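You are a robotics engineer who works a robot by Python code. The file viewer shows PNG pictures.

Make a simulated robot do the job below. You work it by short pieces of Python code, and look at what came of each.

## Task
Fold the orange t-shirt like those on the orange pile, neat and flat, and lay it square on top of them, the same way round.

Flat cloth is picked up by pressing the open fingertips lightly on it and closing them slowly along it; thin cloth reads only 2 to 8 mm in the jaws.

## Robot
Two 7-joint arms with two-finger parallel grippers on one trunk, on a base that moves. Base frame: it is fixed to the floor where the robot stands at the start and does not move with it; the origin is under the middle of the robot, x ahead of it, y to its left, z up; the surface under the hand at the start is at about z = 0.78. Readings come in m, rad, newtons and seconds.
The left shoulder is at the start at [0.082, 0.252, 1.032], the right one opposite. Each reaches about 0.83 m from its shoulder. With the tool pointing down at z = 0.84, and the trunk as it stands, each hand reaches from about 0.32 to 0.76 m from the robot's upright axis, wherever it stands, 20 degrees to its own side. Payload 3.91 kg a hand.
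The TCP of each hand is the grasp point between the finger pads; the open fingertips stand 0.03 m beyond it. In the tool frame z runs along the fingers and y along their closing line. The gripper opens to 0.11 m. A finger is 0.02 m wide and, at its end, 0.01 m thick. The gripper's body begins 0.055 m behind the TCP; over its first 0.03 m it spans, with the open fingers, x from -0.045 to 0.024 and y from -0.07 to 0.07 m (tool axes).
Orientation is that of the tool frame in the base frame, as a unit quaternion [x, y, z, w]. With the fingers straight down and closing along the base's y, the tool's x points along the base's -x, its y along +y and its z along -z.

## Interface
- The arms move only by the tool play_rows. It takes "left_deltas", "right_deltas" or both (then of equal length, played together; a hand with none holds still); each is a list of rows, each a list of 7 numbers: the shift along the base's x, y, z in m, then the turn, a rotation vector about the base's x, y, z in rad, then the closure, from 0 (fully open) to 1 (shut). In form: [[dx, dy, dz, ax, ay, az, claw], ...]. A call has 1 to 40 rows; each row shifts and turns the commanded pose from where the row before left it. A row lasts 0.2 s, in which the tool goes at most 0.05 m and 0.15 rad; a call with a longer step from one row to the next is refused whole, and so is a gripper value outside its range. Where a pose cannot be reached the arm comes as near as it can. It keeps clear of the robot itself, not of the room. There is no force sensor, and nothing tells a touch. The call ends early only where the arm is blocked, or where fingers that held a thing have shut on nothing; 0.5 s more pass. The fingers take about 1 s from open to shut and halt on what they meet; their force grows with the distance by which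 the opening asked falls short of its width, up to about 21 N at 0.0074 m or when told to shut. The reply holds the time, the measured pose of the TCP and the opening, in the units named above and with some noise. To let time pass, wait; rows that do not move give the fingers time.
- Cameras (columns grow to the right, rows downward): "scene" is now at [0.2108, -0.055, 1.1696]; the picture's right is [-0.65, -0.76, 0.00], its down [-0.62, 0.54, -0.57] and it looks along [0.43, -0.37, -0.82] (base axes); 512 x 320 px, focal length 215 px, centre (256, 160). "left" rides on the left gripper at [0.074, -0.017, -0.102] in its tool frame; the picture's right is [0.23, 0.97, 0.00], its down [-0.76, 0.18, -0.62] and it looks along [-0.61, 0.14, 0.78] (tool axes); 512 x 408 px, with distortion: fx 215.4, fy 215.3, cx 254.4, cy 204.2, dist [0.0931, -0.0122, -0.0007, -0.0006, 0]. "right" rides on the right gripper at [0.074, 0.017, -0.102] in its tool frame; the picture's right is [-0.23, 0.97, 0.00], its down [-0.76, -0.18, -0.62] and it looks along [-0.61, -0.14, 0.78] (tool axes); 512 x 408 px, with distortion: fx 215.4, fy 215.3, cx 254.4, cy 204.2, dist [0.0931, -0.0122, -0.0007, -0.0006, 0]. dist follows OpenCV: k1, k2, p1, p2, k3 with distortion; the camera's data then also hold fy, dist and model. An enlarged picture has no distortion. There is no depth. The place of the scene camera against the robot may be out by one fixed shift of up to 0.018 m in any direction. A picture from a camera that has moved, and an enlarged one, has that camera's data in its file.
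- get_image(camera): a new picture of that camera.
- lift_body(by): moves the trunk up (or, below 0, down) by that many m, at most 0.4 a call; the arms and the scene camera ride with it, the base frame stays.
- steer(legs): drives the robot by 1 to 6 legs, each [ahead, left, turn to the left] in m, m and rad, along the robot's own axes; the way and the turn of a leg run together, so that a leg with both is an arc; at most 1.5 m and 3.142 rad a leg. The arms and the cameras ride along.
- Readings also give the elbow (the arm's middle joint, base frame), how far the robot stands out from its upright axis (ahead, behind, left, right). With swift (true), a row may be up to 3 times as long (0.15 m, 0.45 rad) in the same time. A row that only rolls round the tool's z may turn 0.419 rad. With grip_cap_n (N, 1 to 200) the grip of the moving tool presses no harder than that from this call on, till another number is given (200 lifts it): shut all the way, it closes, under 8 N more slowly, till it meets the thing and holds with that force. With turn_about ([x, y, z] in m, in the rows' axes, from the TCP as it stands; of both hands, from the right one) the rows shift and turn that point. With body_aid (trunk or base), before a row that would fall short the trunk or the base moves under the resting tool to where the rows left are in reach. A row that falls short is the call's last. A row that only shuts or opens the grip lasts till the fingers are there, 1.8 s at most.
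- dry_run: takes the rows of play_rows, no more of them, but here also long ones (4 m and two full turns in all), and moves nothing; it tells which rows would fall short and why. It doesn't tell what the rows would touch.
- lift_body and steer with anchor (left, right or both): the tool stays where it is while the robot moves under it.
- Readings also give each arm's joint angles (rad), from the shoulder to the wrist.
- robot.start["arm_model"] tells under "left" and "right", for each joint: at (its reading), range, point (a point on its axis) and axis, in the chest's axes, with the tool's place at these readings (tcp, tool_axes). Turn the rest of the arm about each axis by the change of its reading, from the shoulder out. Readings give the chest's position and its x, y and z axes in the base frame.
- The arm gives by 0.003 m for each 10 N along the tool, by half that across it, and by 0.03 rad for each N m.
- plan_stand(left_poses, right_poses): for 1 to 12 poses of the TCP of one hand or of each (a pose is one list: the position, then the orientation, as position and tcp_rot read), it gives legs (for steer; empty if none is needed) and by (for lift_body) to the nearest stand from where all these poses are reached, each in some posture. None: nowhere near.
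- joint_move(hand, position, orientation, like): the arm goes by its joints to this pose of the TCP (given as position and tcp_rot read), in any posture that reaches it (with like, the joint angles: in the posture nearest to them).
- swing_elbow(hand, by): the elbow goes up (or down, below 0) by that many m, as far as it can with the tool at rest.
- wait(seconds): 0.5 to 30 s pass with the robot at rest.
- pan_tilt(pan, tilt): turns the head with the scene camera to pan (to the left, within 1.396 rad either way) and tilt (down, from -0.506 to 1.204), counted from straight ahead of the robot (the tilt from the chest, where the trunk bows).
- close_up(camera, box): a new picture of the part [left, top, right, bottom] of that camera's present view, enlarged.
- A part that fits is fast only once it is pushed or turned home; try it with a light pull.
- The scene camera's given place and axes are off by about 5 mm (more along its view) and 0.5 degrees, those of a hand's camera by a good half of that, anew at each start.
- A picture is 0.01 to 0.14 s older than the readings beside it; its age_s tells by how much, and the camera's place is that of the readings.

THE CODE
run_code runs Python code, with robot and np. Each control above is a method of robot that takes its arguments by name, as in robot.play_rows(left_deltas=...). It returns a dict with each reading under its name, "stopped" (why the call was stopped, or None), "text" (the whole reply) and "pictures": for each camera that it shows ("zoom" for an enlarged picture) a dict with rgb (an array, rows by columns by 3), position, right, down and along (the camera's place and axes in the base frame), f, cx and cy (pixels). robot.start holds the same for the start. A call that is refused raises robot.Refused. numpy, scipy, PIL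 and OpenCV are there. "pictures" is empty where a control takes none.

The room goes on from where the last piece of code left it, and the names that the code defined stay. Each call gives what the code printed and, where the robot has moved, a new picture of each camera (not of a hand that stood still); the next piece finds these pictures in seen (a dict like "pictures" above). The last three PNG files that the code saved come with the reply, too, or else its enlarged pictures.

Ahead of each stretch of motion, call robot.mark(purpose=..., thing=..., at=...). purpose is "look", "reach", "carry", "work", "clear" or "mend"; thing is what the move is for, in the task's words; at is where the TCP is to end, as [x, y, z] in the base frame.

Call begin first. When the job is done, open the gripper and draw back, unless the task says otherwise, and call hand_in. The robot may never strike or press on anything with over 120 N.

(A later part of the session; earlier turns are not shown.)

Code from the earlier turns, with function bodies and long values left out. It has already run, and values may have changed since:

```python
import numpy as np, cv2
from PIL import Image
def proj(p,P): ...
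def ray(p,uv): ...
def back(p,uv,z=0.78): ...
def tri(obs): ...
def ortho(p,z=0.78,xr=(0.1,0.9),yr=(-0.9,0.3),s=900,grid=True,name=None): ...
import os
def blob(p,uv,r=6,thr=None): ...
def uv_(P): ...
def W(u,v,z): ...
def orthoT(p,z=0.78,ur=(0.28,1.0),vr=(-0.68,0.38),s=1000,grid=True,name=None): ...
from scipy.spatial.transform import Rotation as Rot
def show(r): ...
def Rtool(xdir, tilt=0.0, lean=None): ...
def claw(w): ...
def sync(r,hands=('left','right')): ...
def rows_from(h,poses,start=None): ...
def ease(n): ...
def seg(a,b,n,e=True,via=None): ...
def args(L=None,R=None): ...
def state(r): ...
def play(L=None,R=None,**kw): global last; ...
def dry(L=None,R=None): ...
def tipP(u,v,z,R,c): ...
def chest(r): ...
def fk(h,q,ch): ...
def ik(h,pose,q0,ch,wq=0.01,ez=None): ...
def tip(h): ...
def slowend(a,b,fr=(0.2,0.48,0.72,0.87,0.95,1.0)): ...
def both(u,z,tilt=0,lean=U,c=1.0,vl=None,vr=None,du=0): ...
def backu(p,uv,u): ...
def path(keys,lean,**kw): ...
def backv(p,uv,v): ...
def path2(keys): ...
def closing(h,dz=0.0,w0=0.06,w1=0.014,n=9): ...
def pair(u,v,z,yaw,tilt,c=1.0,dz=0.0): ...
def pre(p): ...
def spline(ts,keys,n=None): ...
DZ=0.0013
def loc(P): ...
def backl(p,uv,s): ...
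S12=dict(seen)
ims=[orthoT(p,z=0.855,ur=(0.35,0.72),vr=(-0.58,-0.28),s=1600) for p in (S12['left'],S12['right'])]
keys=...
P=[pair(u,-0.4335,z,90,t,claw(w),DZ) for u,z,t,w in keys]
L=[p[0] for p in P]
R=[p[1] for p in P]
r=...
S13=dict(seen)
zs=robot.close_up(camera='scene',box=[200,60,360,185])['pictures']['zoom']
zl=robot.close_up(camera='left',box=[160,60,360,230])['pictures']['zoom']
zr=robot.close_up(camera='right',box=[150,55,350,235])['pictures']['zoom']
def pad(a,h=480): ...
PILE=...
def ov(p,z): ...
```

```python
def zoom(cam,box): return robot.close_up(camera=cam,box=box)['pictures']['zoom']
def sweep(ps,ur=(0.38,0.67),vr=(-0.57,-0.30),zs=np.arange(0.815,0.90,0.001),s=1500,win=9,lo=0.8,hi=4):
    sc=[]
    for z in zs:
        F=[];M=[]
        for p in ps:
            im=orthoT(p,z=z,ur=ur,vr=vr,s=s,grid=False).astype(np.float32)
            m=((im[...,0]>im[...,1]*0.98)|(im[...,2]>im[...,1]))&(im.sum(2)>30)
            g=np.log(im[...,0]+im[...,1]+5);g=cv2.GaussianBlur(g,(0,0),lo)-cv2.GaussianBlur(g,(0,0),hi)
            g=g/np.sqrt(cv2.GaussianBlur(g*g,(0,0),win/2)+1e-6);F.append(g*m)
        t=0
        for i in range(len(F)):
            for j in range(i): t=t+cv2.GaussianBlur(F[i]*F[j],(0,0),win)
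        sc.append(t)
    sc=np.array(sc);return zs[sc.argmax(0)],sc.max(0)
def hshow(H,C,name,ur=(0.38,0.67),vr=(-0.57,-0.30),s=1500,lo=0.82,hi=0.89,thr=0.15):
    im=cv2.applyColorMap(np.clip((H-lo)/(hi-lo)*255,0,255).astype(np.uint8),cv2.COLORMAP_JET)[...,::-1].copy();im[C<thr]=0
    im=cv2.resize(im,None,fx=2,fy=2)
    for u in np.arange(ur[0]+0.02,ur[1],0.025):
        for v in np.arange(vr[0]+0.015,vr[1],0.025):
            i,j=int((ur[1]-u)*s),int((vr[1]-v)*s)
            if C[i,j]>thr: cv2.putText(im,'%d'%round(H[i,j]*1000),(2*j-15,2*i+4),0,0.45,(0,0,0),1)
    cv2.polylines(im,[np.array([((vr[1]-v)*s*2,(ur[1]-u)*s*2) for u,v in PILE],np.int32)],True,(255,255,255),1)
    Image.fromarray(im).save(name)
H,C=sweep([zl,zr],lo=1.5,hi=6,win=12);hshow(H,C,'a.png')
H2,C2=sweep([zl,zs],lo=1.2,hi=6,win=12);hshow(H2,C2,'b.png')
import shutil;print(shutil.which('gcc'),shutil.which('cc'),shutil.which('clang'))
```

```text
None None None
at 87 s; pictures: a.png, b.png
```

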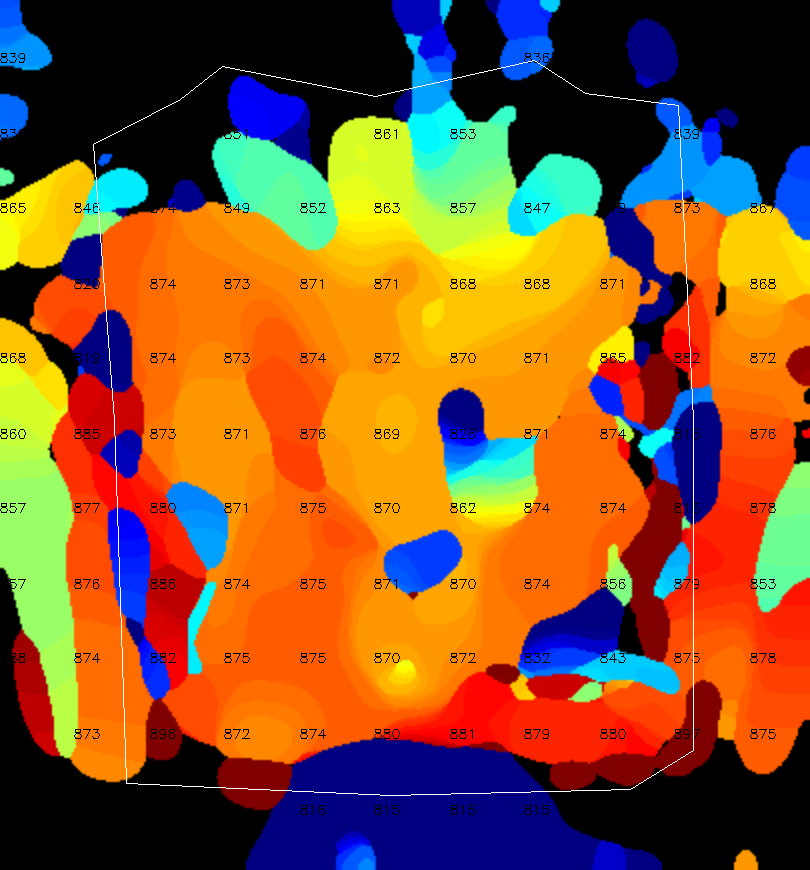

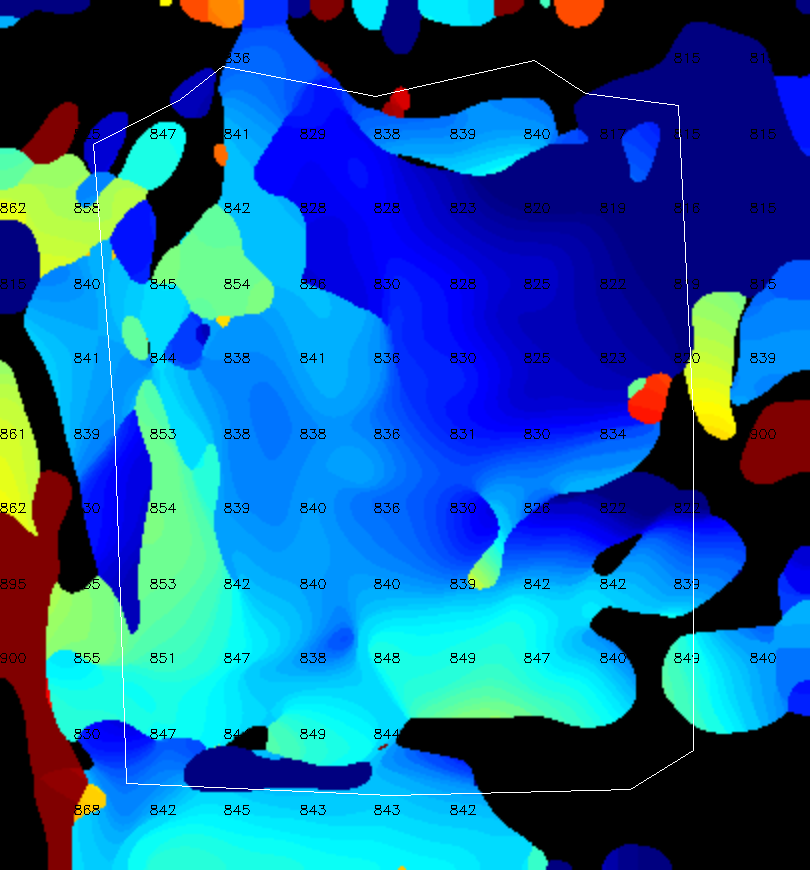

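```python
src=r'''
import numpy as np, cv2, scipy.sparse as sp, copy
from scipy.spatial import Delaunay, cKDTree
half=[(0.18,0),(0.18,0.293),(0.222,0.280),(0.283,0.378),(0.155,0.452),(0.06,0.485),(0.0,0.478)]
POLY=np.array(half+[(-a,b) for a,b in half[-2::-1]])
def mesh(h):
    B=[]
    for a,b in zip(POLY,np.roll(POLY,-1,0)):
        n=max(1,int(round(np.linalg.norm(b-a)/h)));B+=[a+(b-a)*i/n for i in range(n)]
    c=(POLY*1000).astype(np.float32);G=[]
    for j,s in enumerate(np.arange(-30,31)*h*0.866):
        for t in np.arange(0,0.5,h)+(j%2)*h/2:
            if cv2.pointPolygonTest(c,(float(s*1000),float(t*1000)),True)>0.55*h*1000:G.append((s,t))
    X=np.array(B+G);T=Delaunay(X).simplices
    cr=lambda a,b:a[:,0]*b[:,1]-a[:,1]*b[:,0]
    A=0.5*cr(X[T[:,1]]-X[T[:,0]],X[T[:,2]]-X[T[:,0]])
    ok=np.array([cv2.pointPolygonTest(c,tuple(map(float,X[t].mean(0)*1000)),True)>0.5 for t in T])&(np.abs(A)>0.08*h*h)
    T=T[ok];A=A[ok];T[A<0]=T[A<0][:,::-1];return X,T,np.abs(A)
def dot(a,b):return np.einsum('ij,ij->i',a,b)
class Sim:
    def __init__(s,h=0.012,c=0.013,d=0.005,mu=0.6,mut=0.3,mup=0.6):
        s.h=h;s.d=d;s.mu=mu;s.mut=mut;s.mup=mup;s.X,s.T,A=mesh(h);X,T=s.X,s.T;n=s.n=len(X);s.dt=4e-4
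        E={}
        for k,t in enumerate(T):
            for i in range(3):E.setdefault(tuple(sorted((t[i],t[(i+1)%3]))),[]).append((t[(i+2)%3],k))
        e=np.array(list(E));s.e=e;s.L=np.linalg.norm(X[e[:,0]]-X[e[:,1]],axis=1);m=len(e)
        s.D=sp.csr_matrix((np.r_[np.ones(m),-np.ones(m)],(np.r_[np.arange(m),np.arange(m)],np.r_[e[:,0],e[:,1]])),(m,n));s.DT=s.D.T.tocsr()
        def cot(a,b):return a@b/abs(a[0]*b[1]-a[1]*b[0])
        r=[];cc=[];v=[];k=0
        for (a,b),o in E.items():
            if len(o)<2:continue
            p,q=o[0][0],o[1][0];e0=X[b]-X[a]
            c01,c02,c03,c04=cot(e0,X[p]-X[a]),cot(e0,X[q]-X[a]),cot(-e0,X[p]-X[b]),cot(-e0,X[q]-X[b])
            K=np.array([c03+c04,c01+c02,-c01-c03,-c02-c04])*np.sqrt(1/(A[o[0][1]]+A[o[1][1]]))
            r+=[k]*4;cc+=[a,b,p,q];v+=list(K);k+=1
        K=sp.csr_matrix((v,(r,cc)),(k,n));s.Q=(K.T@K).tocsr()*(9.81*c**3/(A.sum()/n))
        s.k=9e5;s.kc=1.2e5;s.x=np.c_[X,np.zeros(n)];s.v=np.zeros((n,3));s.ft=np.zeros((2*n,3));s.fg=np.zeros((n,3))
        s.boxes=[];s.pin=None;s.it=0;s.air=4.;s.gv=np.array([0,0,-9.81])
    def broad(s):
        x,T=s.x,s.T;C=x[T].mean(1);dd,ii=cKDTree(C).query(x,k=26,distance_upper_bound=0.017)
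        vi,kk=np.nonzero(np.isfinite(dd));ti=ii[vi,kk]
        ok=np.linalg.norm(s.X[vi]-s.X[T[ti]].mean(1),axis=1)>1.7*s.h;s.vi,s.ti=vi[ok],ti[ok];s.fresh=True
    def narrow(s):
        x,T,n=s.x,s.T,s.n;vi,ti=s.vi,s.ti;t=T[ti];a=x[t[:,0]];u=x[t[:,1]]-a;w=x[t[:,2]]-a;p=x[vi]-a
        uu,uw,ww,pu,pw=dot(u,u),dot(u,w),dot(w,w),dot(p,u),dot(p,w);de=uu*ww-uw*uw+1e-16
        b=np.stack([0*uu,(ww*pu-uw*pw)/de,(uu*pw-uw*pu)/de],1);b[:,0]=1-b[:,1]-b[:,2];b=np.maximum(b,0);b/=b.sum(1)[:,None]
        r=p-u*b[:,1:2]-w*b[:,2:3];l=np.sqrt(dot(r,r))+1e-9
        if s.fresh:
            k=l<s.d+0.0045;s.vi,s.ti=vi[k],ti[k];s.fresh=False
        k=l<s.d+0.002;vi,t,b,r,l=vi[k],t[k],b[k],r[k],l[k]
        fn=np.cross(x[T[:,1]]-x[T[:,0]],x[T[:,2]]-x[T[:,0]]);N=np.zeros((n,3))
        for j in range(3):N[T[:,j]]+=fn
        slot=vi*2+(dot(r,N[vi])>0);o=np.lexsort((l,slot));sl,f=np.unique(slot[o],return_index=True);o=o[f];m=len(o)
        s.sl=sl;s.cn=r[o]/l[o,None]
        s.J=sp.csr_matrix((np.c_[np.ones(m),-b[o]].ravel(),np.c_[vi[o],t[o]].ravel(),np.arange(m+1)*4),(m,n));s.JT=s.J.T.tocsr()
        z=np.ones(2*n,bool);z[sl]=False;s.ft[z]=0
    def fric(s,ft,vr,n,fn,mu,k):
        ft=ft-k*s.dt*vr;ft-=n*dot(ft,n)[:,None];l=np.sqrt(dot(ft,ft))+1e-12;return ft*np.minimum(1,mu*fn/l)[:,None]
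    def step(s):
        if s.it%24==0:s.broad()
        if s.it%6==0:s.narrow()
        s.it+=1;x,v,dt=s.x,s.v,s.dt
        e=s.D@x;l=np.sqrt(dot(e,e));st=l-s.L;f=s.k*np.where(st>0,st,np.maximum(0.12*st,st+0.88*0.08*s.L)*0+0.12*st+0.88*np.minimum(st+0.06*s.L,0))/l
        a=s.gv-s.DT@(e*f[:,None]+(s.D@v)*25)-s.Q@x-s.air*v
        if len(s.sl):
            r=s.J@x;vr=s.J@v;g=s.d-dot(r,s.cn);fn=np.where(g>0,np.maximum(s.kc*g*(1+g/0.001)-100*dot(vr,s.cn),0),0)
            ft=s.fric(s.ft[s.sl],vr,s.cn,fn,s.mu,s.kc*0.6);s.ft[s.sl]=ft;a+=s.JT@(s.cn*fn[:,None]+ft)
        g=s.d/2-x[:,2];N=np.zeros_like(x);N[:,2]=1;mu=np.full(s.n,s.mut);vo=np.zeros_like(x)
        for c,hf,R,m_,vb in s.boxes:
            p=(x-c)@R;q=np.abs(p)-hf;i=np.nonzero(q.max(1)<s.d)[0]
            if not len(i):continue
            p=p[i];q=q[i];qo=np.maximum(q,0);lo=np.sqrt(dot(qo,qo));ins=lo==0;qo[ins,q[ins].argmax(1)]=1
            gb=s.d/2-(lo+np.minimum(q.max(1),0));nb=(qo*np.sign(p)/np.sqrt(dot(qo,qo))[:,None])@R.T;k=gb>g[i];i=i[k]
            g[i]=gb[k];N[i]=nb[k];mu[i]=m_;vo[i]=vb
        vr=v-vo;fn=np.where(g>0,np.maximum(4*s.kc*g-300*dot(vr,N),0),0);s.fg=s.fric(s.fg,vr,N,fn,mu,s.kc*2);a+=N*fn[:,None]+s.fg
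        v+=a*dt
        if s.pin is not None:v[s.pin]=s.pv
        x+=v*dt
    def run(s,T,pin=None,pos=None,fing=None):
        K=int(round(T/0.02));base=list(s.boxes)
        for k in range(K):
            s.pin=pin
            if pin is not None:s.pv=(pos((k+1)/K)-s.x[pin])/0.02
            if fing:F0,F1=fing(k/K),fing((k+1)/K)
            for j in range(50):
                if fing:s.boxes=base+[(a[0]+(b[0]-a[0])*j/50,a[1],a[2],a[3],(b[0]-a[0])/0.02) for a,b in zip(F0,F1)]
                s.step()
        s.boxes=base;s.pin=None
    def draw(s,az=0,el=90,c=None,sc=1100,sz=380):
        az,el=np.radians([az,el]);r=np.array([np.cos(az),np.sin(az),0]);f=np.array([-np.sin(az)*np.cos(el),np.cos(az)*np.cos(el),-np.sin(el)]);u=np.cross(r,f)
        c=(s.x.max(0)+s.x.min(0))/2 if c is None else np.array(c);p=s.x-c;P=np.c_[sz/2+sc*p@r,sz/2-sc*p@u];im=np.full((sz,sz,3),235,np.uint8)
        for b in s.boxes[:1]:
            q=b[0]-c+b[1]*np.array([[1,1,1],[1,-1,1],[-1,-1,1],[-1,1,1]]);cv2.polylines(im,[np.c_[sz/2+sc*q@r,sz/2-sc*q@u].astype(np.int32)],True,(0,120,0),1)
        T=s.T;n=np.cross(s.x[T[:,1]]-s.x[T[:,0]],s.x[T[:,2]]-s.x[T[:,0]]);n/=np.linalg.norm(n,axis=1)[:,None];li=-f+0.5*r+0.4*u;li/=np.linalg.norm(li)
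        m=s.X[T].mean(1)
        for k in np.argsort(-(p@f)[T].mean(1)):
            col=np.array((240,130,50) if abs(m[k,0])<0.098 else ((90,170,240) if m[k,0]>0 else (120,210,120)),float)
            cv2.fillConvexPoly(im,(P[T[k]]*8).astype(np.int32),tuple((col*(0.3+0.7*abs(n[k]@li))).tolist()),8,3)
        return im
    def cut(s,ax,val,c,sc=1400,sz=(140,380)):
        im=np.full((*sz,3),255,np.uint8);o=1-ax
        for t in s.T:
            d=s.x[t,ax]-val;pts=[s.x[t[i]]+(s.x[t[j]]-s.x[t[i]])*d[i]/(d[i]-d[j]) for i,j in((0,1),(1,2),(2,0)) if d[i]*d[j]<0]
            if len(pts)==2:
                m=s.X[t].mean(0);col=(240,110,20) if abs(m[0])<0.098 else ((30,100,240) if m[0]>0 else (20,160,20))
                q=[(int(sz[1]/2+sc*(p[o]-c[0])),int(sz[0]-25-sc*(p[2]-c[1]))) for p in pts];cv2.line(im,q[0],q[1],col,2)
        return im
'''
open('mycloth.py','w').write(src)
import importlib,sys,time,copy;sys.path.insert(0,'.');import mycloth;importlib.reload(mycloth);from mycloth import Sim
def strip(**kw):
    s=Sim(**kw);S,T=s.X[:,0],s.X[:,1];a=np.abs(S);x=np.c_[S,T,np.full(s.n,0.021)]
    for sg,zb in((1,0.003),(-1,0.0095)):
        r=(0.021-zb)/2;s0=0.098-np.pi*r/2;m=(S*sg>s0);e=a[m]-s0;th=np.minimum(e/r,np.pi)
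        x[m,0]=sg*(s0+r*np.sin(th)-np.maximum(e-np.pi*r,0));x[m,2]=zb+r+r*np.cos(th)
    s.x=x;s.air=12;s.run(0.8);s.air=4;return s
t0=time.time();s0=strip();print(s0.n,time.time()-t0,s0.x.min(0),s0.x.max(0),np.abs(s0.v).max())
Image.fromarray(np.hstack([s0.draw(sc=700),np.vstack([s0.cut(1,0.1,(0,0)),s0.cut(1,0.37,(0,0)),np.zeros((100,380,3),np.uint8)])])).save('a.png')
```

```text
1555 2.805022954940796 [-9.53569077e-02 -3.02325824e-05  2.14419695e-03] [0.09512258 0.48355963 0.01501089] 6.988787070481346e-07
at 87 s; pictures: a.png
```

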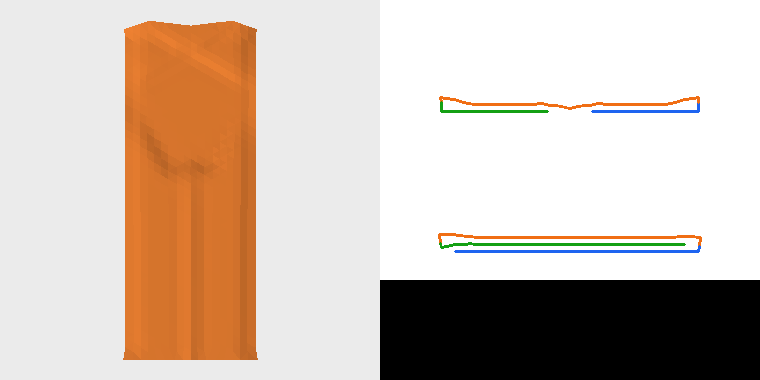

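```python
from scipy.interpolate import PchipInterpolator as PI
PBOX=(np.array([0,0.115,0.0275]),np.array([0.097,0.115,0.0275]),np.eye(3),0.6,np.zeros(3))
def Rx(a): return Rot.from_rotvec([np.radians(a),0,0]).as_matrix()
def hang(s,t0=0.236):
    x=s.x;pin=np.nonzero((np.abs(np.abs(x[:,0])-0.076)<0.0115)&(np.abs(x[:,1]-t0)<0.033))[0]
    x0=x[pin].copy();tau=x0[:,1]-t0;rr=np.where(np.abs(s.X[pin,0])<0.098,0.0075,0.0027)
    def pos(f):
        ph=f*np.pi/2;r=x0[:,2]+(rr-x0[:,2])*min(1,3*f);th=np.minimum(np.abs(tau)/r*f,ph);e=np.abs(tau)-r*th
        return np.c_[x0[:,0],t0+np.sign(tau)*(r*np.sin(th)+e*np.cos(th)),r*np.cos(th)-e*np.sin(th)+0.034*np.sin(ph)]
    s.run(0.8,pin,pos);o=np.array([0,t0,0.008]);s.loc=s.x[pin]-o;s.gp=pin
    f=PI([0,0.6,1],[[t0,0.008,0],[t0,0.24,5],[t0,0.31,55]])
    s.run(2.4,pin,lambda a:s.loc@Rx(f(a)[2]).T+[0,f(a)[0],f(a)[1]]);P=s.x[pin].copy();s.run(0.8,pin,lambda a:P)
    s.x[:,1]+=0.295-t0;s.boxes=[PBOX];return s
def lay(s):
    K=np.array([(0.70,1.09,55),(0.70,1.017,56),(0.66,1.007,55),(0.615,0.98,54),(0.565,0.943,52),(0.505,0.897,50),(0.465,0.871,47),(0.433,0.854,45)])-[0.405,0.78,0]
    f=PI(np.linspace(0,1,len(K)),K);s.run(3.6,s.gp,lambda a:s.loc@Rx(f(a)[2]).T+[0,f(a)[0],f(a)[1]]);s.run(0.6);return s
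def rep(s,tag=''):
    top=s.X[:,1]>0.25;x=s.x
    print(tag,'collar leaf x %.3f %.3f w %.3f'%(x[top,0].min(),x[top,0].max(),np.ptp(x[top,0])),'hem w %.3f'%np.ptp(x[~top,0]),'y %.3f %.3f'%(x[:,1].min(),x[:,1].max()),'zmax %.3f z95 %.3f'%(x[:,2].max()-0.055,np.percentile(x[:,2],95)-0.055))
def sheet(s): return np.hstack([s.draw(c=(0,0.12,0.07)),s.draw(az=180,el=25,c=(0,0.12,0.07)),np.vstack([s.cut(1,y,(0,0.055),sz=(126,380)) for y in (0.18,0.14,0.09)]+[np.zeros((2,380,3),np.uint8)])])
t0=time.time();sims={};rowsI=[]
for c in (0.014,0.019):
    s=hang(strip(c=c));rep(s,'hang');h_=copy.deepcopy(s)
    rowsI.append(np.hstack([s.draw(az=90,el=0),s.draw(az=0,el=-89),s.draw(az=0,el=0)]))
    lay(s);rep(s,'laid');sims[c]=(h_,s);rowsI.append(sheet(s));print(time.time()-t0)
Image.fromarray(np.vstack(rowsI[:2])).save('a.png');Image.fromarray(np.vstack(rowsI[2:])).save('b.png')
```

```text
hang collar leaf x -0.128 0.127 w 0.255 hem w 0.212 y 0.260 0.339 zmax 0.277 z95 0.264
laid collar leaf x -0.128 0.128 w 0.256 hem w 0.221 y 0.017 0.252 zmax 0.031 z95 0.021
28.16243004798889
hang collar leaf x -0.127 0.125 w 0.253 hem w 0.209 y 0.260 0.347 zmax 0.277 z95 0.264
laid collar leaf x -0.132 0.131 w 0.263 hem w 0.220 y -0.006 0.237 zmax 0.029 z95 0.022
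55.84528565406799
at 87 s; pictures: a.png, b.png
```

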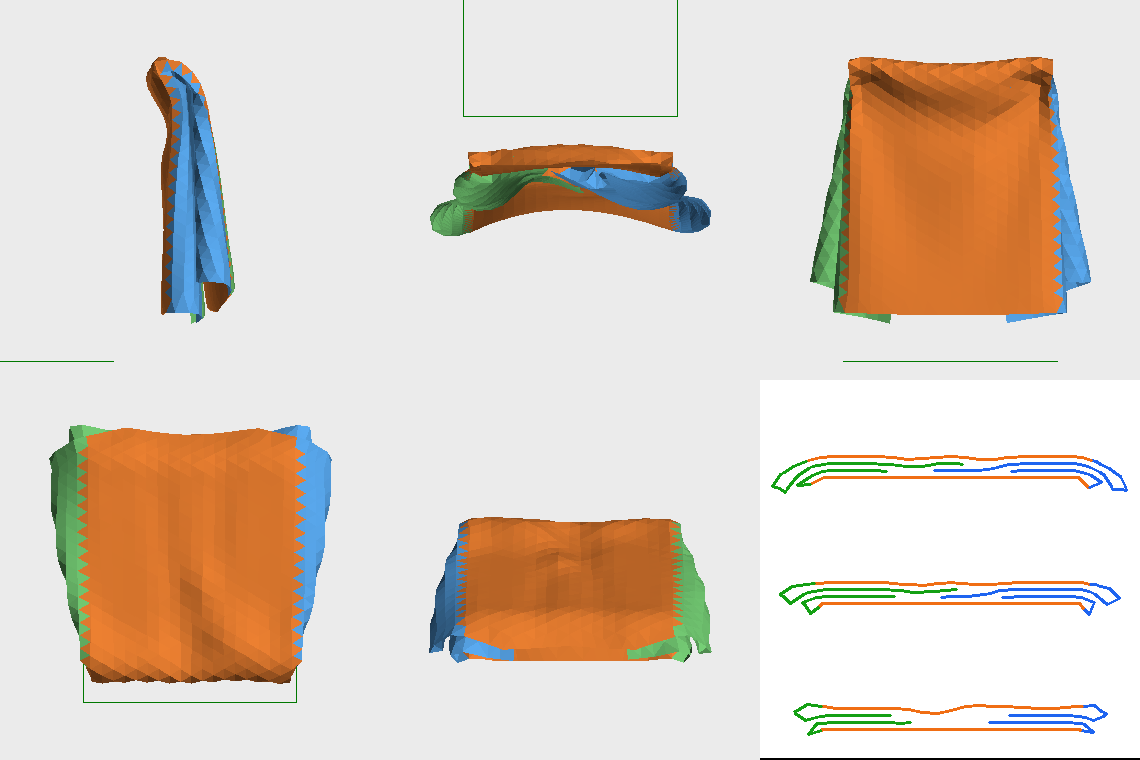

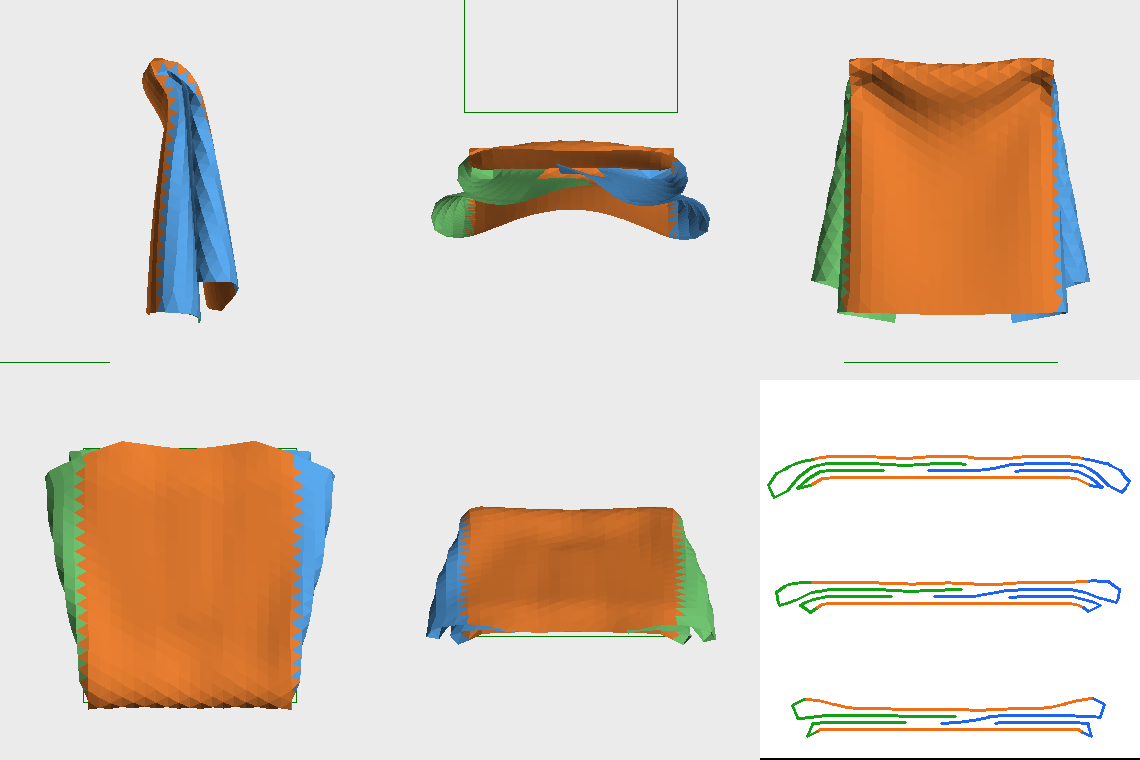

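```python
import multiprocessing as mp, pickle
base=sims[0.019][1]
def push(s,xin=0.07,z=0.012,ys=(0.14,0.185),z0=None,tilt=0,muf=0.9):
    z0=z if z0 is None else z0
    f=PI([0,0.25,0.55,0.62,1],[[0.165,z0],[0.115,(z0+z)/2],[xin,z],[xin,z],[0.15,z+0.01]])
    def fing(a):
        x,zz=f(a);out=[]
        for sg in(1,-1):
            R=Rot.from_rotvec([0,sg*np.radians(tilt),0]).as_matrix()
            for y in ys: out.append((np.array([sg*x,y,0.055+zz])+R@np.array([sg*0.01,0,0.04]),np.array([0.01,0.006,0.04]),R,muf))
        return out
    s.run(1.4,fing=lambda a:fing(a*0.6));mid=copy.deepcopy(s);s.run(0.8,fing=lambda a:fing(0.6+0.4*a));s.run(0.4);return mid,s
def _job(i): return JOBS[i]()
def par(jobs):
    global JOBS;JOBS=jobs;import threading
    out=[None]*len(jobs)
    for k in range(0,len(jobs),2):
        pids=[]
        for i in range(k,min(k+2,len(jobs))):
            pid=os.fork()
            if pid==0:
                try: pickle.dump(jobs[i](),open('j%d.pk'%i,'wb'))
                except Exception as e: pickle.dump(repr(e),open('j%d.pk'%i,'wb'))
                os._exit(0)
            pids.append(pid)
        for p in pids: os.waitpid(p,0)
    return [pickle.load(open('j%d.pk'%i,'rb')) for i in range(len(jobs))]
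t0=time.time()
opts=[dict(xin=0.07,z=0.012),dict(xin=0.065,z=0.012,z0=-0.015),dict(xin=0.08,z=0.003,z0=-0.015),dict(xin=0.05,z=0.012,z0=-0.015)]
res=par([lambda o=o:push(copy.deepcopy(base),**o) for o in opts]);print(time.time()-t0)
for o,r_ in zip(opts,res): rep(r_[1],str(o))
def sheet2(m,s): return np.hstack([np.vstack([m.cut(1,y,(0,0.055),sz=(126,380)) for y in (0.18,0.14,0.09)]+[np.zeros((2,380,3),np.uint8)]),sheet(s)])
Image.fromarray(np.vstack([sheet2(*r_) for r_ in res[:2]])).save('a.png');Image.fromarray(np.vstack([sheet2(*r_) for r_ in res[2:]])).save('b.png')
```

```text
23.981035947799683
Traceback (most recent call last):
  File "code50", line 32, in <module>
    for o,r_ in zip(opts,res): rep(r_[1],str(o))
                               ~~~^^^^^^^^^^^^^^
  File "code49", line 19, in rep
    top=s.X[:,1]>0.25;x=s.x
        ^^^
AttributeError: 'str' object has no attribute 'X'
at 87 s; pictures: none, as the robot has not moved
```

```python
print(res)
```

```text
['PicklingError("Can\'t pickle <class \'mycloth.Sim\'>: it\'s not the same object as mycloth.Sim")', 'PicklingError("Can\'t pickle <class \'mycloth.Sim\'>: it\'s not the same object as mycloth.Sim")', 'PicklingError("Can\'t pickle <class \'mycloth.Sim\'>: it\'s not the same object as mycloth.Sim")', 'PicklingError("Can\'t pickle <class \'mycloth.Sim\'>: it\'s not the same object as mycloth.Sim")']
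at 87 s; pictures: none, as the robot has not moved
```

```python
def _pack(o): return ('SIM',o.__dict__) if isinstance(o,Sim) else ([_pack(x) for x in o] if isinstance(o,(list,tuple)) else o)
def _unpack(o):
    if isinstance(o,tuple) and o[0]=='SIM':
        s=Sim.__new__(Sim);s.__dict__.update(o[1]);return s
    return [_unpack(x) for x in o] if isinstance(o,list) else o
def par(jobs):
    import traceback
    for k in range(0,len(jobs),2):
        pids=[]
        for i in range(k,min(k+2,len(jobs))):
            pid=os.fork()
            if pid==0:
                try: b=pickle.dumps(_pack(jobs[i]()))
                except Exception as e: b=pickle.dumps(traceback.format_exc())
                with open('j%d.pk'%i,'wb') as f_: f_.write(b)
                os._exit(0)
            pids.append(pid)
        for p in pids: os.waitpid(p,0)
    out=[_unpack(pickle.load(open('j%d.pk'%i,'rb'))) for i in range(len(jobs))]
    for o in out:
        if isinstance(o,str): print(o)
    return out
res=par([lambda o=o:push(copy.deepcopy(base),**o) for o in opts])
for o,r_ in zip(opts,res): rep(r_[1],str(o))
def sheet2(m,s): return np.hstack([np.vstack([m.cut(1,y,(0,0.055),sz=(126,380)) for y in (0.18,0.14,0.09)]+[np.zeros((2,380,3),np.uint8)]),sheet(s)])
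Image.fromarray(np.vstack([sheet2(*r_) for r_ in res[:2]])).save('a.png');Image.fromarray(np.vstack([sheet2(*r_) for r_ in res[2:]])).save('b.png')
```

```text
{'xin': 0.07, 'z': 0.012} collar leaf x -0.131 0.130 w 0.262 hem w 0.221 y -0.006 0.237 zmax 0.029 z95 0.022
{'xin': 0.065, 'z': 0.012, 'z0': -0.015} collar leaf x -0.134 0.132 w 0.266 hem w 0.218 y -0.006 0.237 zmax 0.029 z95 0.022
{'xin': 0.08, 'z': 0.003, 'z0': -0.015} collar leaf x -0.134 0.132 w 0.267 hem w 0.218 y -0.006 0.237 zmax 0.029 z95 0.022
{'xin': 0.05, 'z': 0.012, 'z0': -0.015} collar leaf x -0.134 0.133 w 0.267 hem w 0.218 y -0.006 0.237 zmax 0.029 z95 0.022
at 87 s; pictures: a.png, b.png
```

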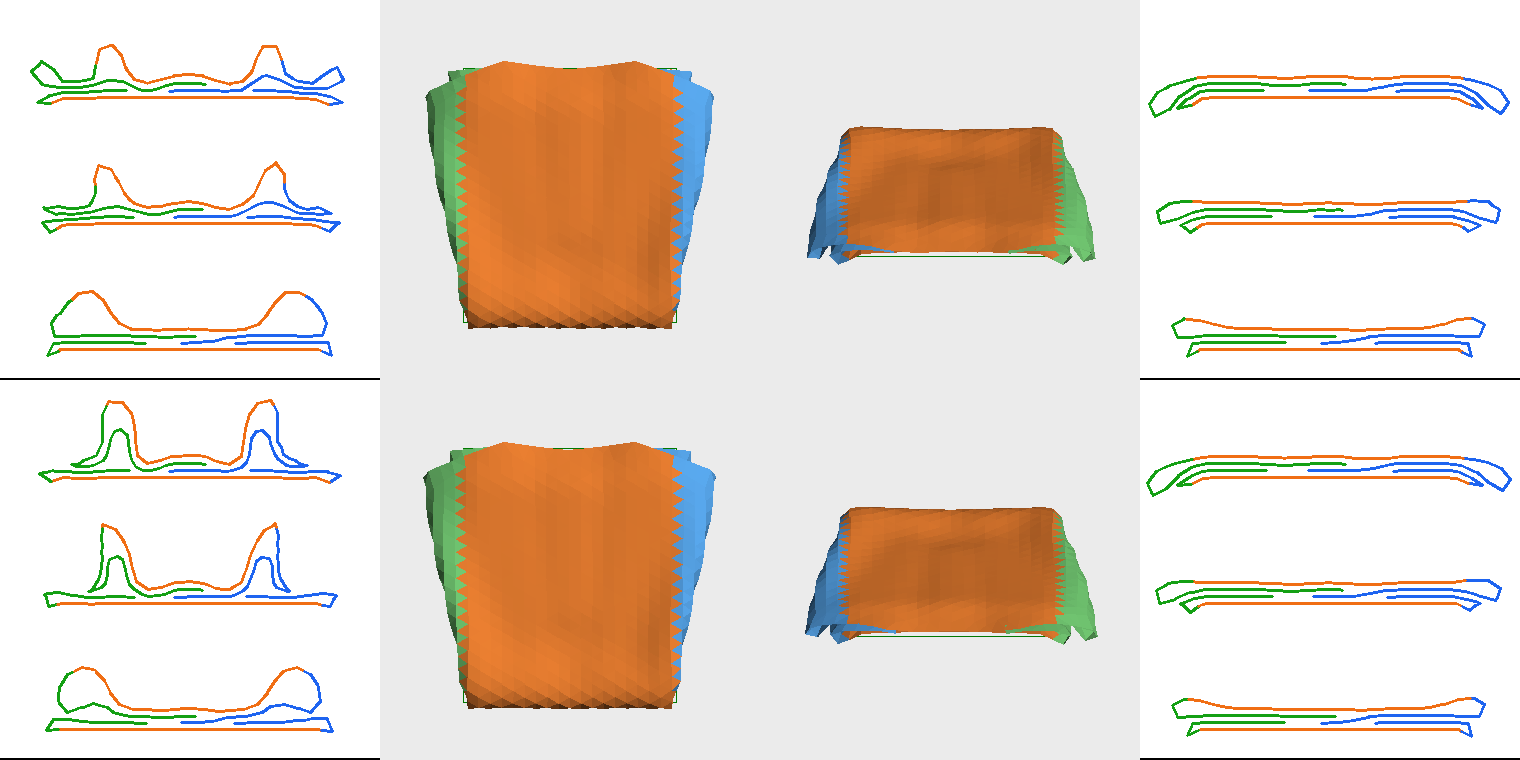

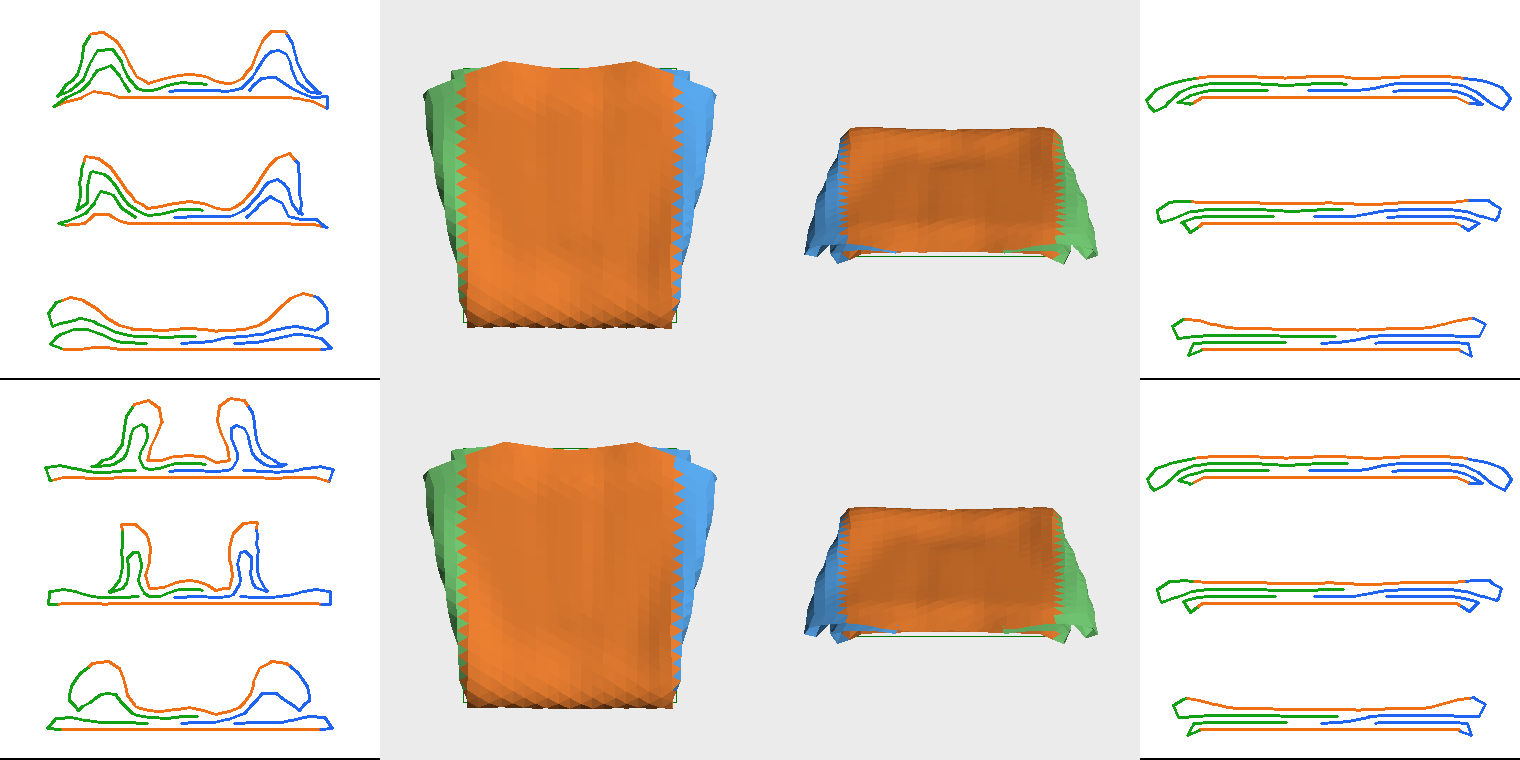

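```python
def sel(s,sg,S,T,r=0.013): 
    return np.nonzero(np.linalg.norm(s.X-[sg*S,T],axis=1)<r)[0]
def relay(s,S=0.06,T=0.475,ang=85,rot=0.5,xin=0.0,rad=0.95,both4=False,roll=0,shake=0):
    pins=[sel(s,sg,S,T) for sg in(1,-1)];pin=np.concatenate(pins);x0=s.x[pin].copy()
    cs=[s.x[p].mean(0) for p in pins];H=np.array([0,0.012,0.068])
    def pos(a,k=0):
        out=[]
        for sg,p,c in zip((1,-1),pins,cs):
            loc=x0[np.isin(pin,p)]-c;r=c-H;r[0]=0
            cc=H+Rx(ang*a)@r*(1-(1-rad)*np.sin(np.pi/2*min(1,2*a)));cc[0]=c[0]-sg*xin*min(1,1.5*a);cc[2]+=k
            out.append(cc+loc@(Rx(ang*a*rot)@Rot.from_rotvec([0,sg*np.radians(roll)*a,0]).as_matrix()).T)
        return np.vstack(out)
    sm=lambda a:a*a*(3-2*a)
    s.run(1.6,pin,lambda a:pos(sm(a)));s.run(0.6,pin,lambda a:pos(1,shake*np.sin(a*np.pi*4)));mid=copy.deepcopy(s)
    s.run(1.6,pin,lambda a:pos(1-sm(a)));s.run(0.5);return mid,s
def sheet3(m,s): return np.hstack([m.draw(az=180,el=20,c=(0,0.1,0.17)),m.draw(az=90,el=0,c=(0,0.1,0.17)),sheet(s)[:,:380],sheet(s)[:,760:]])
def trial(fn,opts,b=None):
    res=par([lambda o=o:fn(copy.deepcopy(b or base),**o) for o in opts])
    for o,r_ in zip(opts,res): rep(r_[-1],str(o))
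    for k,nm in enumerate(('a.png','b.png','c.png')):
        if res[2*k:2*k+2]: Image.fromarray(np.vstack([sheet3(r_[0],r_[-1]) for r_ in res[2*k:2*k+2]])).save(nm)
    return res
res=trial(relay,[dict(S=0.06,T=0.477,ang=85),dict(S=0.09,T=0.467,ang=85),dict(S=0.09,T=0.467,ang=110,rot=0.7),dict(S=0.09,T=0.467,ang=85,roll=60)])
```

```text
{'S': 0.06, 'T': 0.477, 'ang': 85} collar leaf x -0.125 0.132 w 0.257 hem w 0.222 y -0.010 0.235 zmax 0.035 z95 0.027
{'S': 0.09, 'T': 0.467, 'ang': 85} collar leaf x -0.148 0.145 w 0.292 hem w 0.227 y -0.006 0.236 zmax 0.033 z95 0.022
{'S': 0.09, 'T': 0.467, 'ang': 110, 'rot': 0.7} collar leaf x -0.142 0.139 w 0.281 hem w 0.224 y -0.006 0.239 zmax 0.024 z95 0.019
{'S': 0.09, 'T': 0.467, 'ang': 85, 'roll': 60} collar leaf x -0.142 0.134 w 0.276 hem w 0.223 y -0.007 0.235 zmax 0.029 z95 0.023
at 87 s; pictures: a.png, b.png
```

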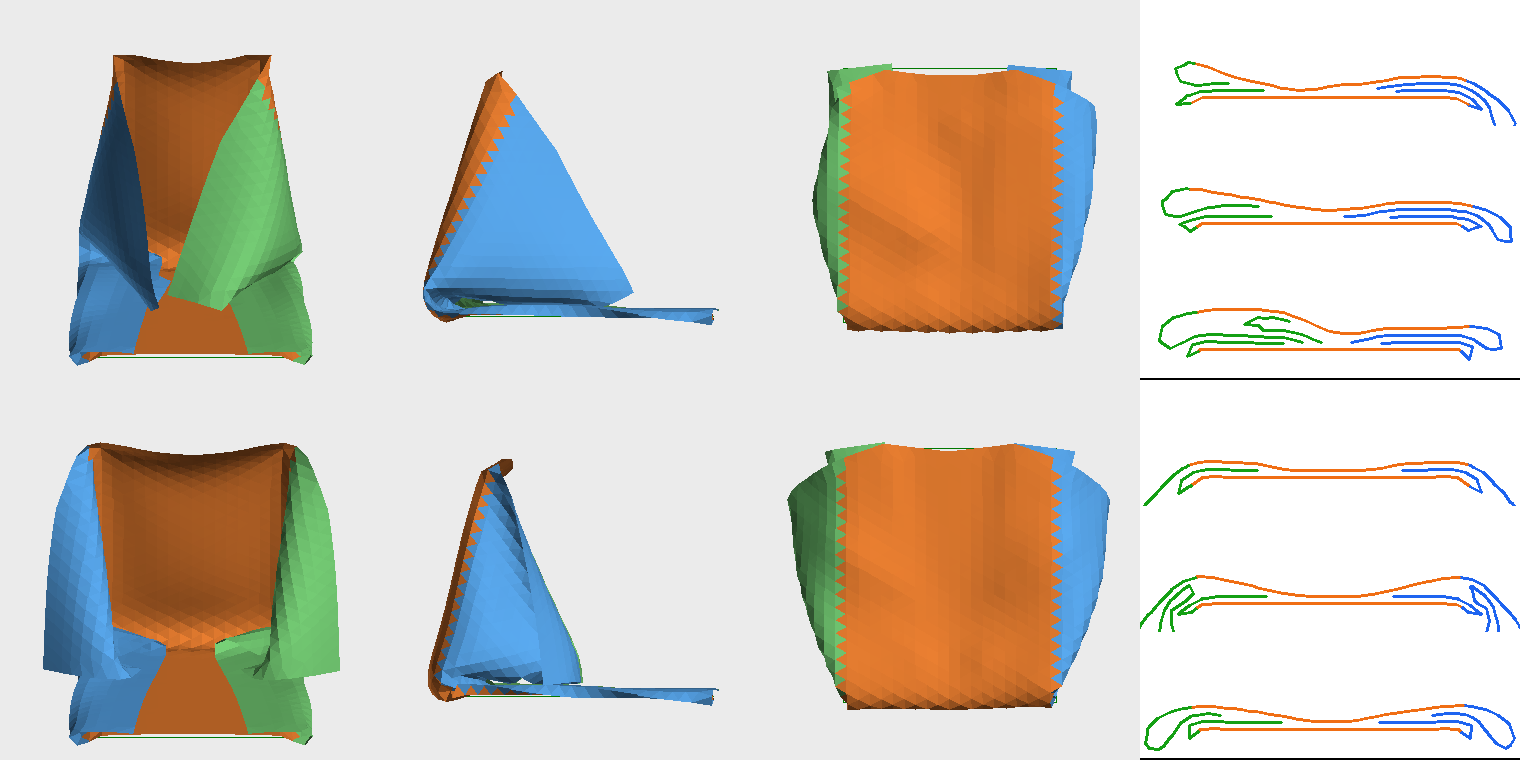

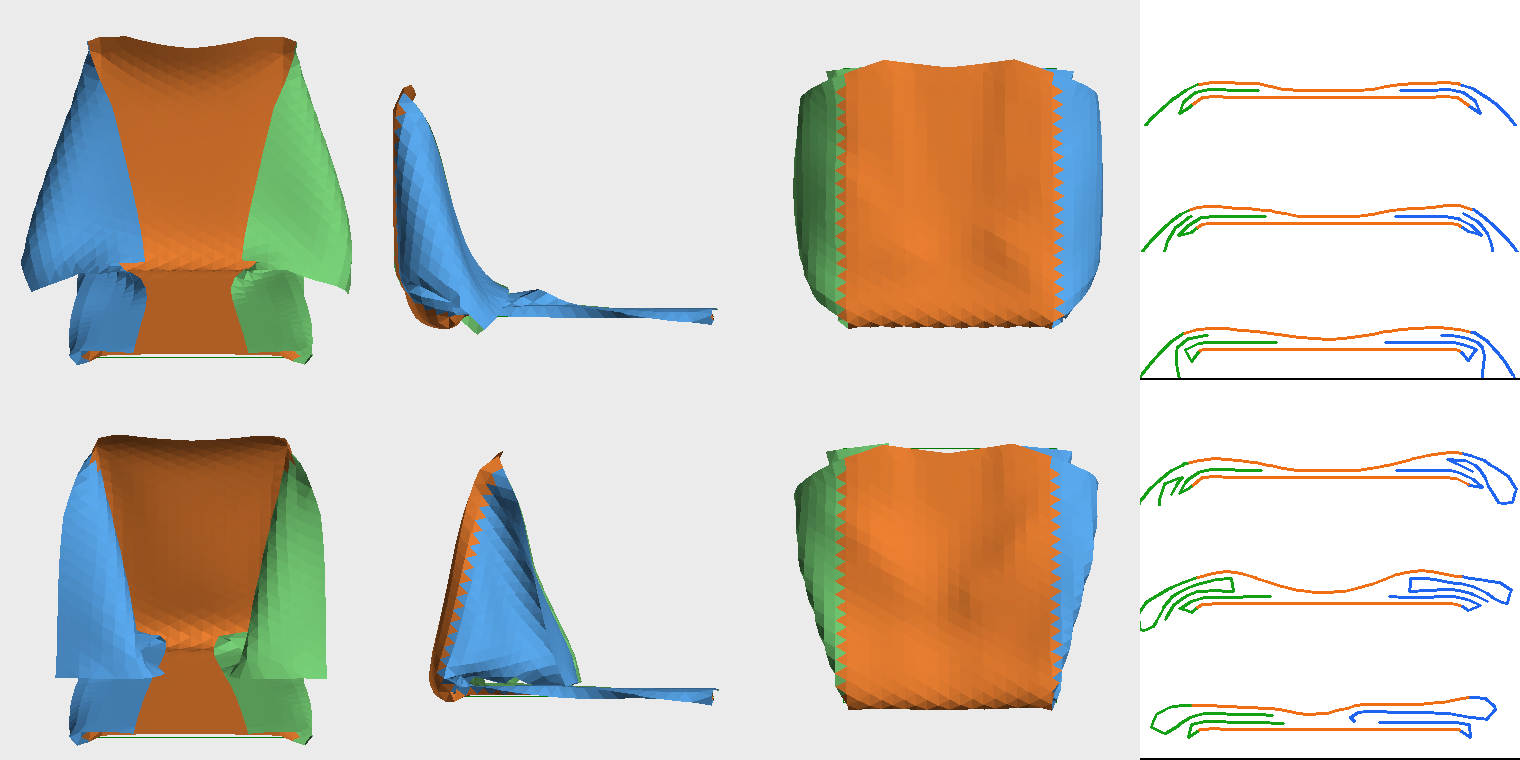

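```python
def edgepins(s,sg,y,w=0.022,dy=0.012):
    top=(s.X[:,1]>0.25)&(np.abs(s.x[:,1]-y)<dy)&(s.X[:,0]*sg>0);i=np.nonzero(top)[0]
    j=i[np.argmax(sg*s.x[i,0]-0.5*s.x[i,2])];return i[np.linalg.norm((s.x[i]-s.x[j])[:,[0,2]],axis=1)<w],s.x[j].copy()
def clamp(s,y=0.18,h=0.10,xi=0.04,xe=0.075,sides=(1,-1),rollup=70,rollend=50,ze=0.035,dyb=0.0):
    P=[edgepins(s,sg,y) for sg in sides];pin=np.concatenate([p for p,c in P]);locs=[s.x[p]-c for p,c in P]
    fs=[]
    for sg,(p,c),l in zip(sides,P,locs):
        m=l.mean(0);a0=np.degrees(np.arctan2(-m[2],-m[0]*sg))
        dy=y-np.sqrt(max(y*y-(h-0.02)**2,1e-4))+dyb
        fs.append(PI([0,0.25,0.5,0.75,1],[[sg*c[0],c[1],c[2],0],[sg*c[0]-0.02,c[1]-dy*0.5,0.055+h*0.75,rollup-a0],[xi,c[1]-dy,0.055+h,rollup-a0],[xi+0.005,c[1]-dy*0.4,0.055+(h+ze)/2,(rollup+rollend)/2-a0],[xe,c[1],0.055+ze,rollend-a0]]))
    def pos(a):
        out=[]
        for sg,f,l in zip(sides,fs,locs):
            k=f(a);out.append(np.array([sg*k[0],k[1],k[2]])+l@Rot.from_rotvec([0,-sg*np.radians(k[3]),0]).as_matrix().T)
        return np.vstack(out)
    s.run(1.4,pin,lambda a:pos(a/2));mid=copy.deepcopy(s);s.run(1.2,pin,lambda a:pos(0.5+a/2));m2=copy.deepcopy(s);s.run(0.7);return mid,m2,s
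def cuts(s,ys=(0.18,0.14,0.09),sc=1400): return np.vstack([s.cut(1,y,(0,0.055),sz=(126,380),sc=sc) for y in ys]+[np.zeros((2,380,3),np.uint8)])
def trial(fn,opts,b=None):
    res=par([lambda o=o:fn(copy.deepcopy(b or base),**o) for o in opts])
    for o,r_ in zip(opts,res): rep(r_[-1],str(o))
    for k,nm in enumerate(('a.png','b.png','c.png')):
        if res[2*k:2*k+2]: Image.fromarray(np.vstack([np.hstack([r_[0].draw(az=180,el=10,c=(0,0.1,0.12)),cuts(r_[-2]),r_[-1].draw(c=(0,0.12,0.07)),cuts(r_[-1])]) for r_ in res[2*k:2*k+2]])).save(nm)
    return res
res=trial(clamp,[dict(h=0.08,xi=0.04),dict(h=0.12,xi=0.03),dict(h=0.12,xi=0.0,sides=(-1,)),dict(h=0.12,xi=0.03,y=0.14)])
```

```text
{'h': 0.08, 'xi': 0.04} collar leaf x -0.133 0.131 w 0.265 hem w 0.221 y -0.006 0.237 zmax 0.029 z95 0.022
{'h': 0.12, 'xi': 0.03} collar leaf x -0.136 0.134 w 0.269 hem w 0.223 y -0.007 0.236 zmax 0.030 z95 0.022
{'h': 0.12, 'xi': 0.0, 'sides': (-1,)} collar leaf x -0.134 0.131 w 0.265 hem w 0.222 y -0.007 0.237 zmax 0.029 z95 0.022
{'h': 0.12, 'xi': 0.03, 'y': 0.14} collar leaf x -0.136 0.135 w 0.271 hem w 0.224 y -0.017 0.237 zmax 0.033 z95 0.022
at 87 s; pictures: a.png, b.png
```

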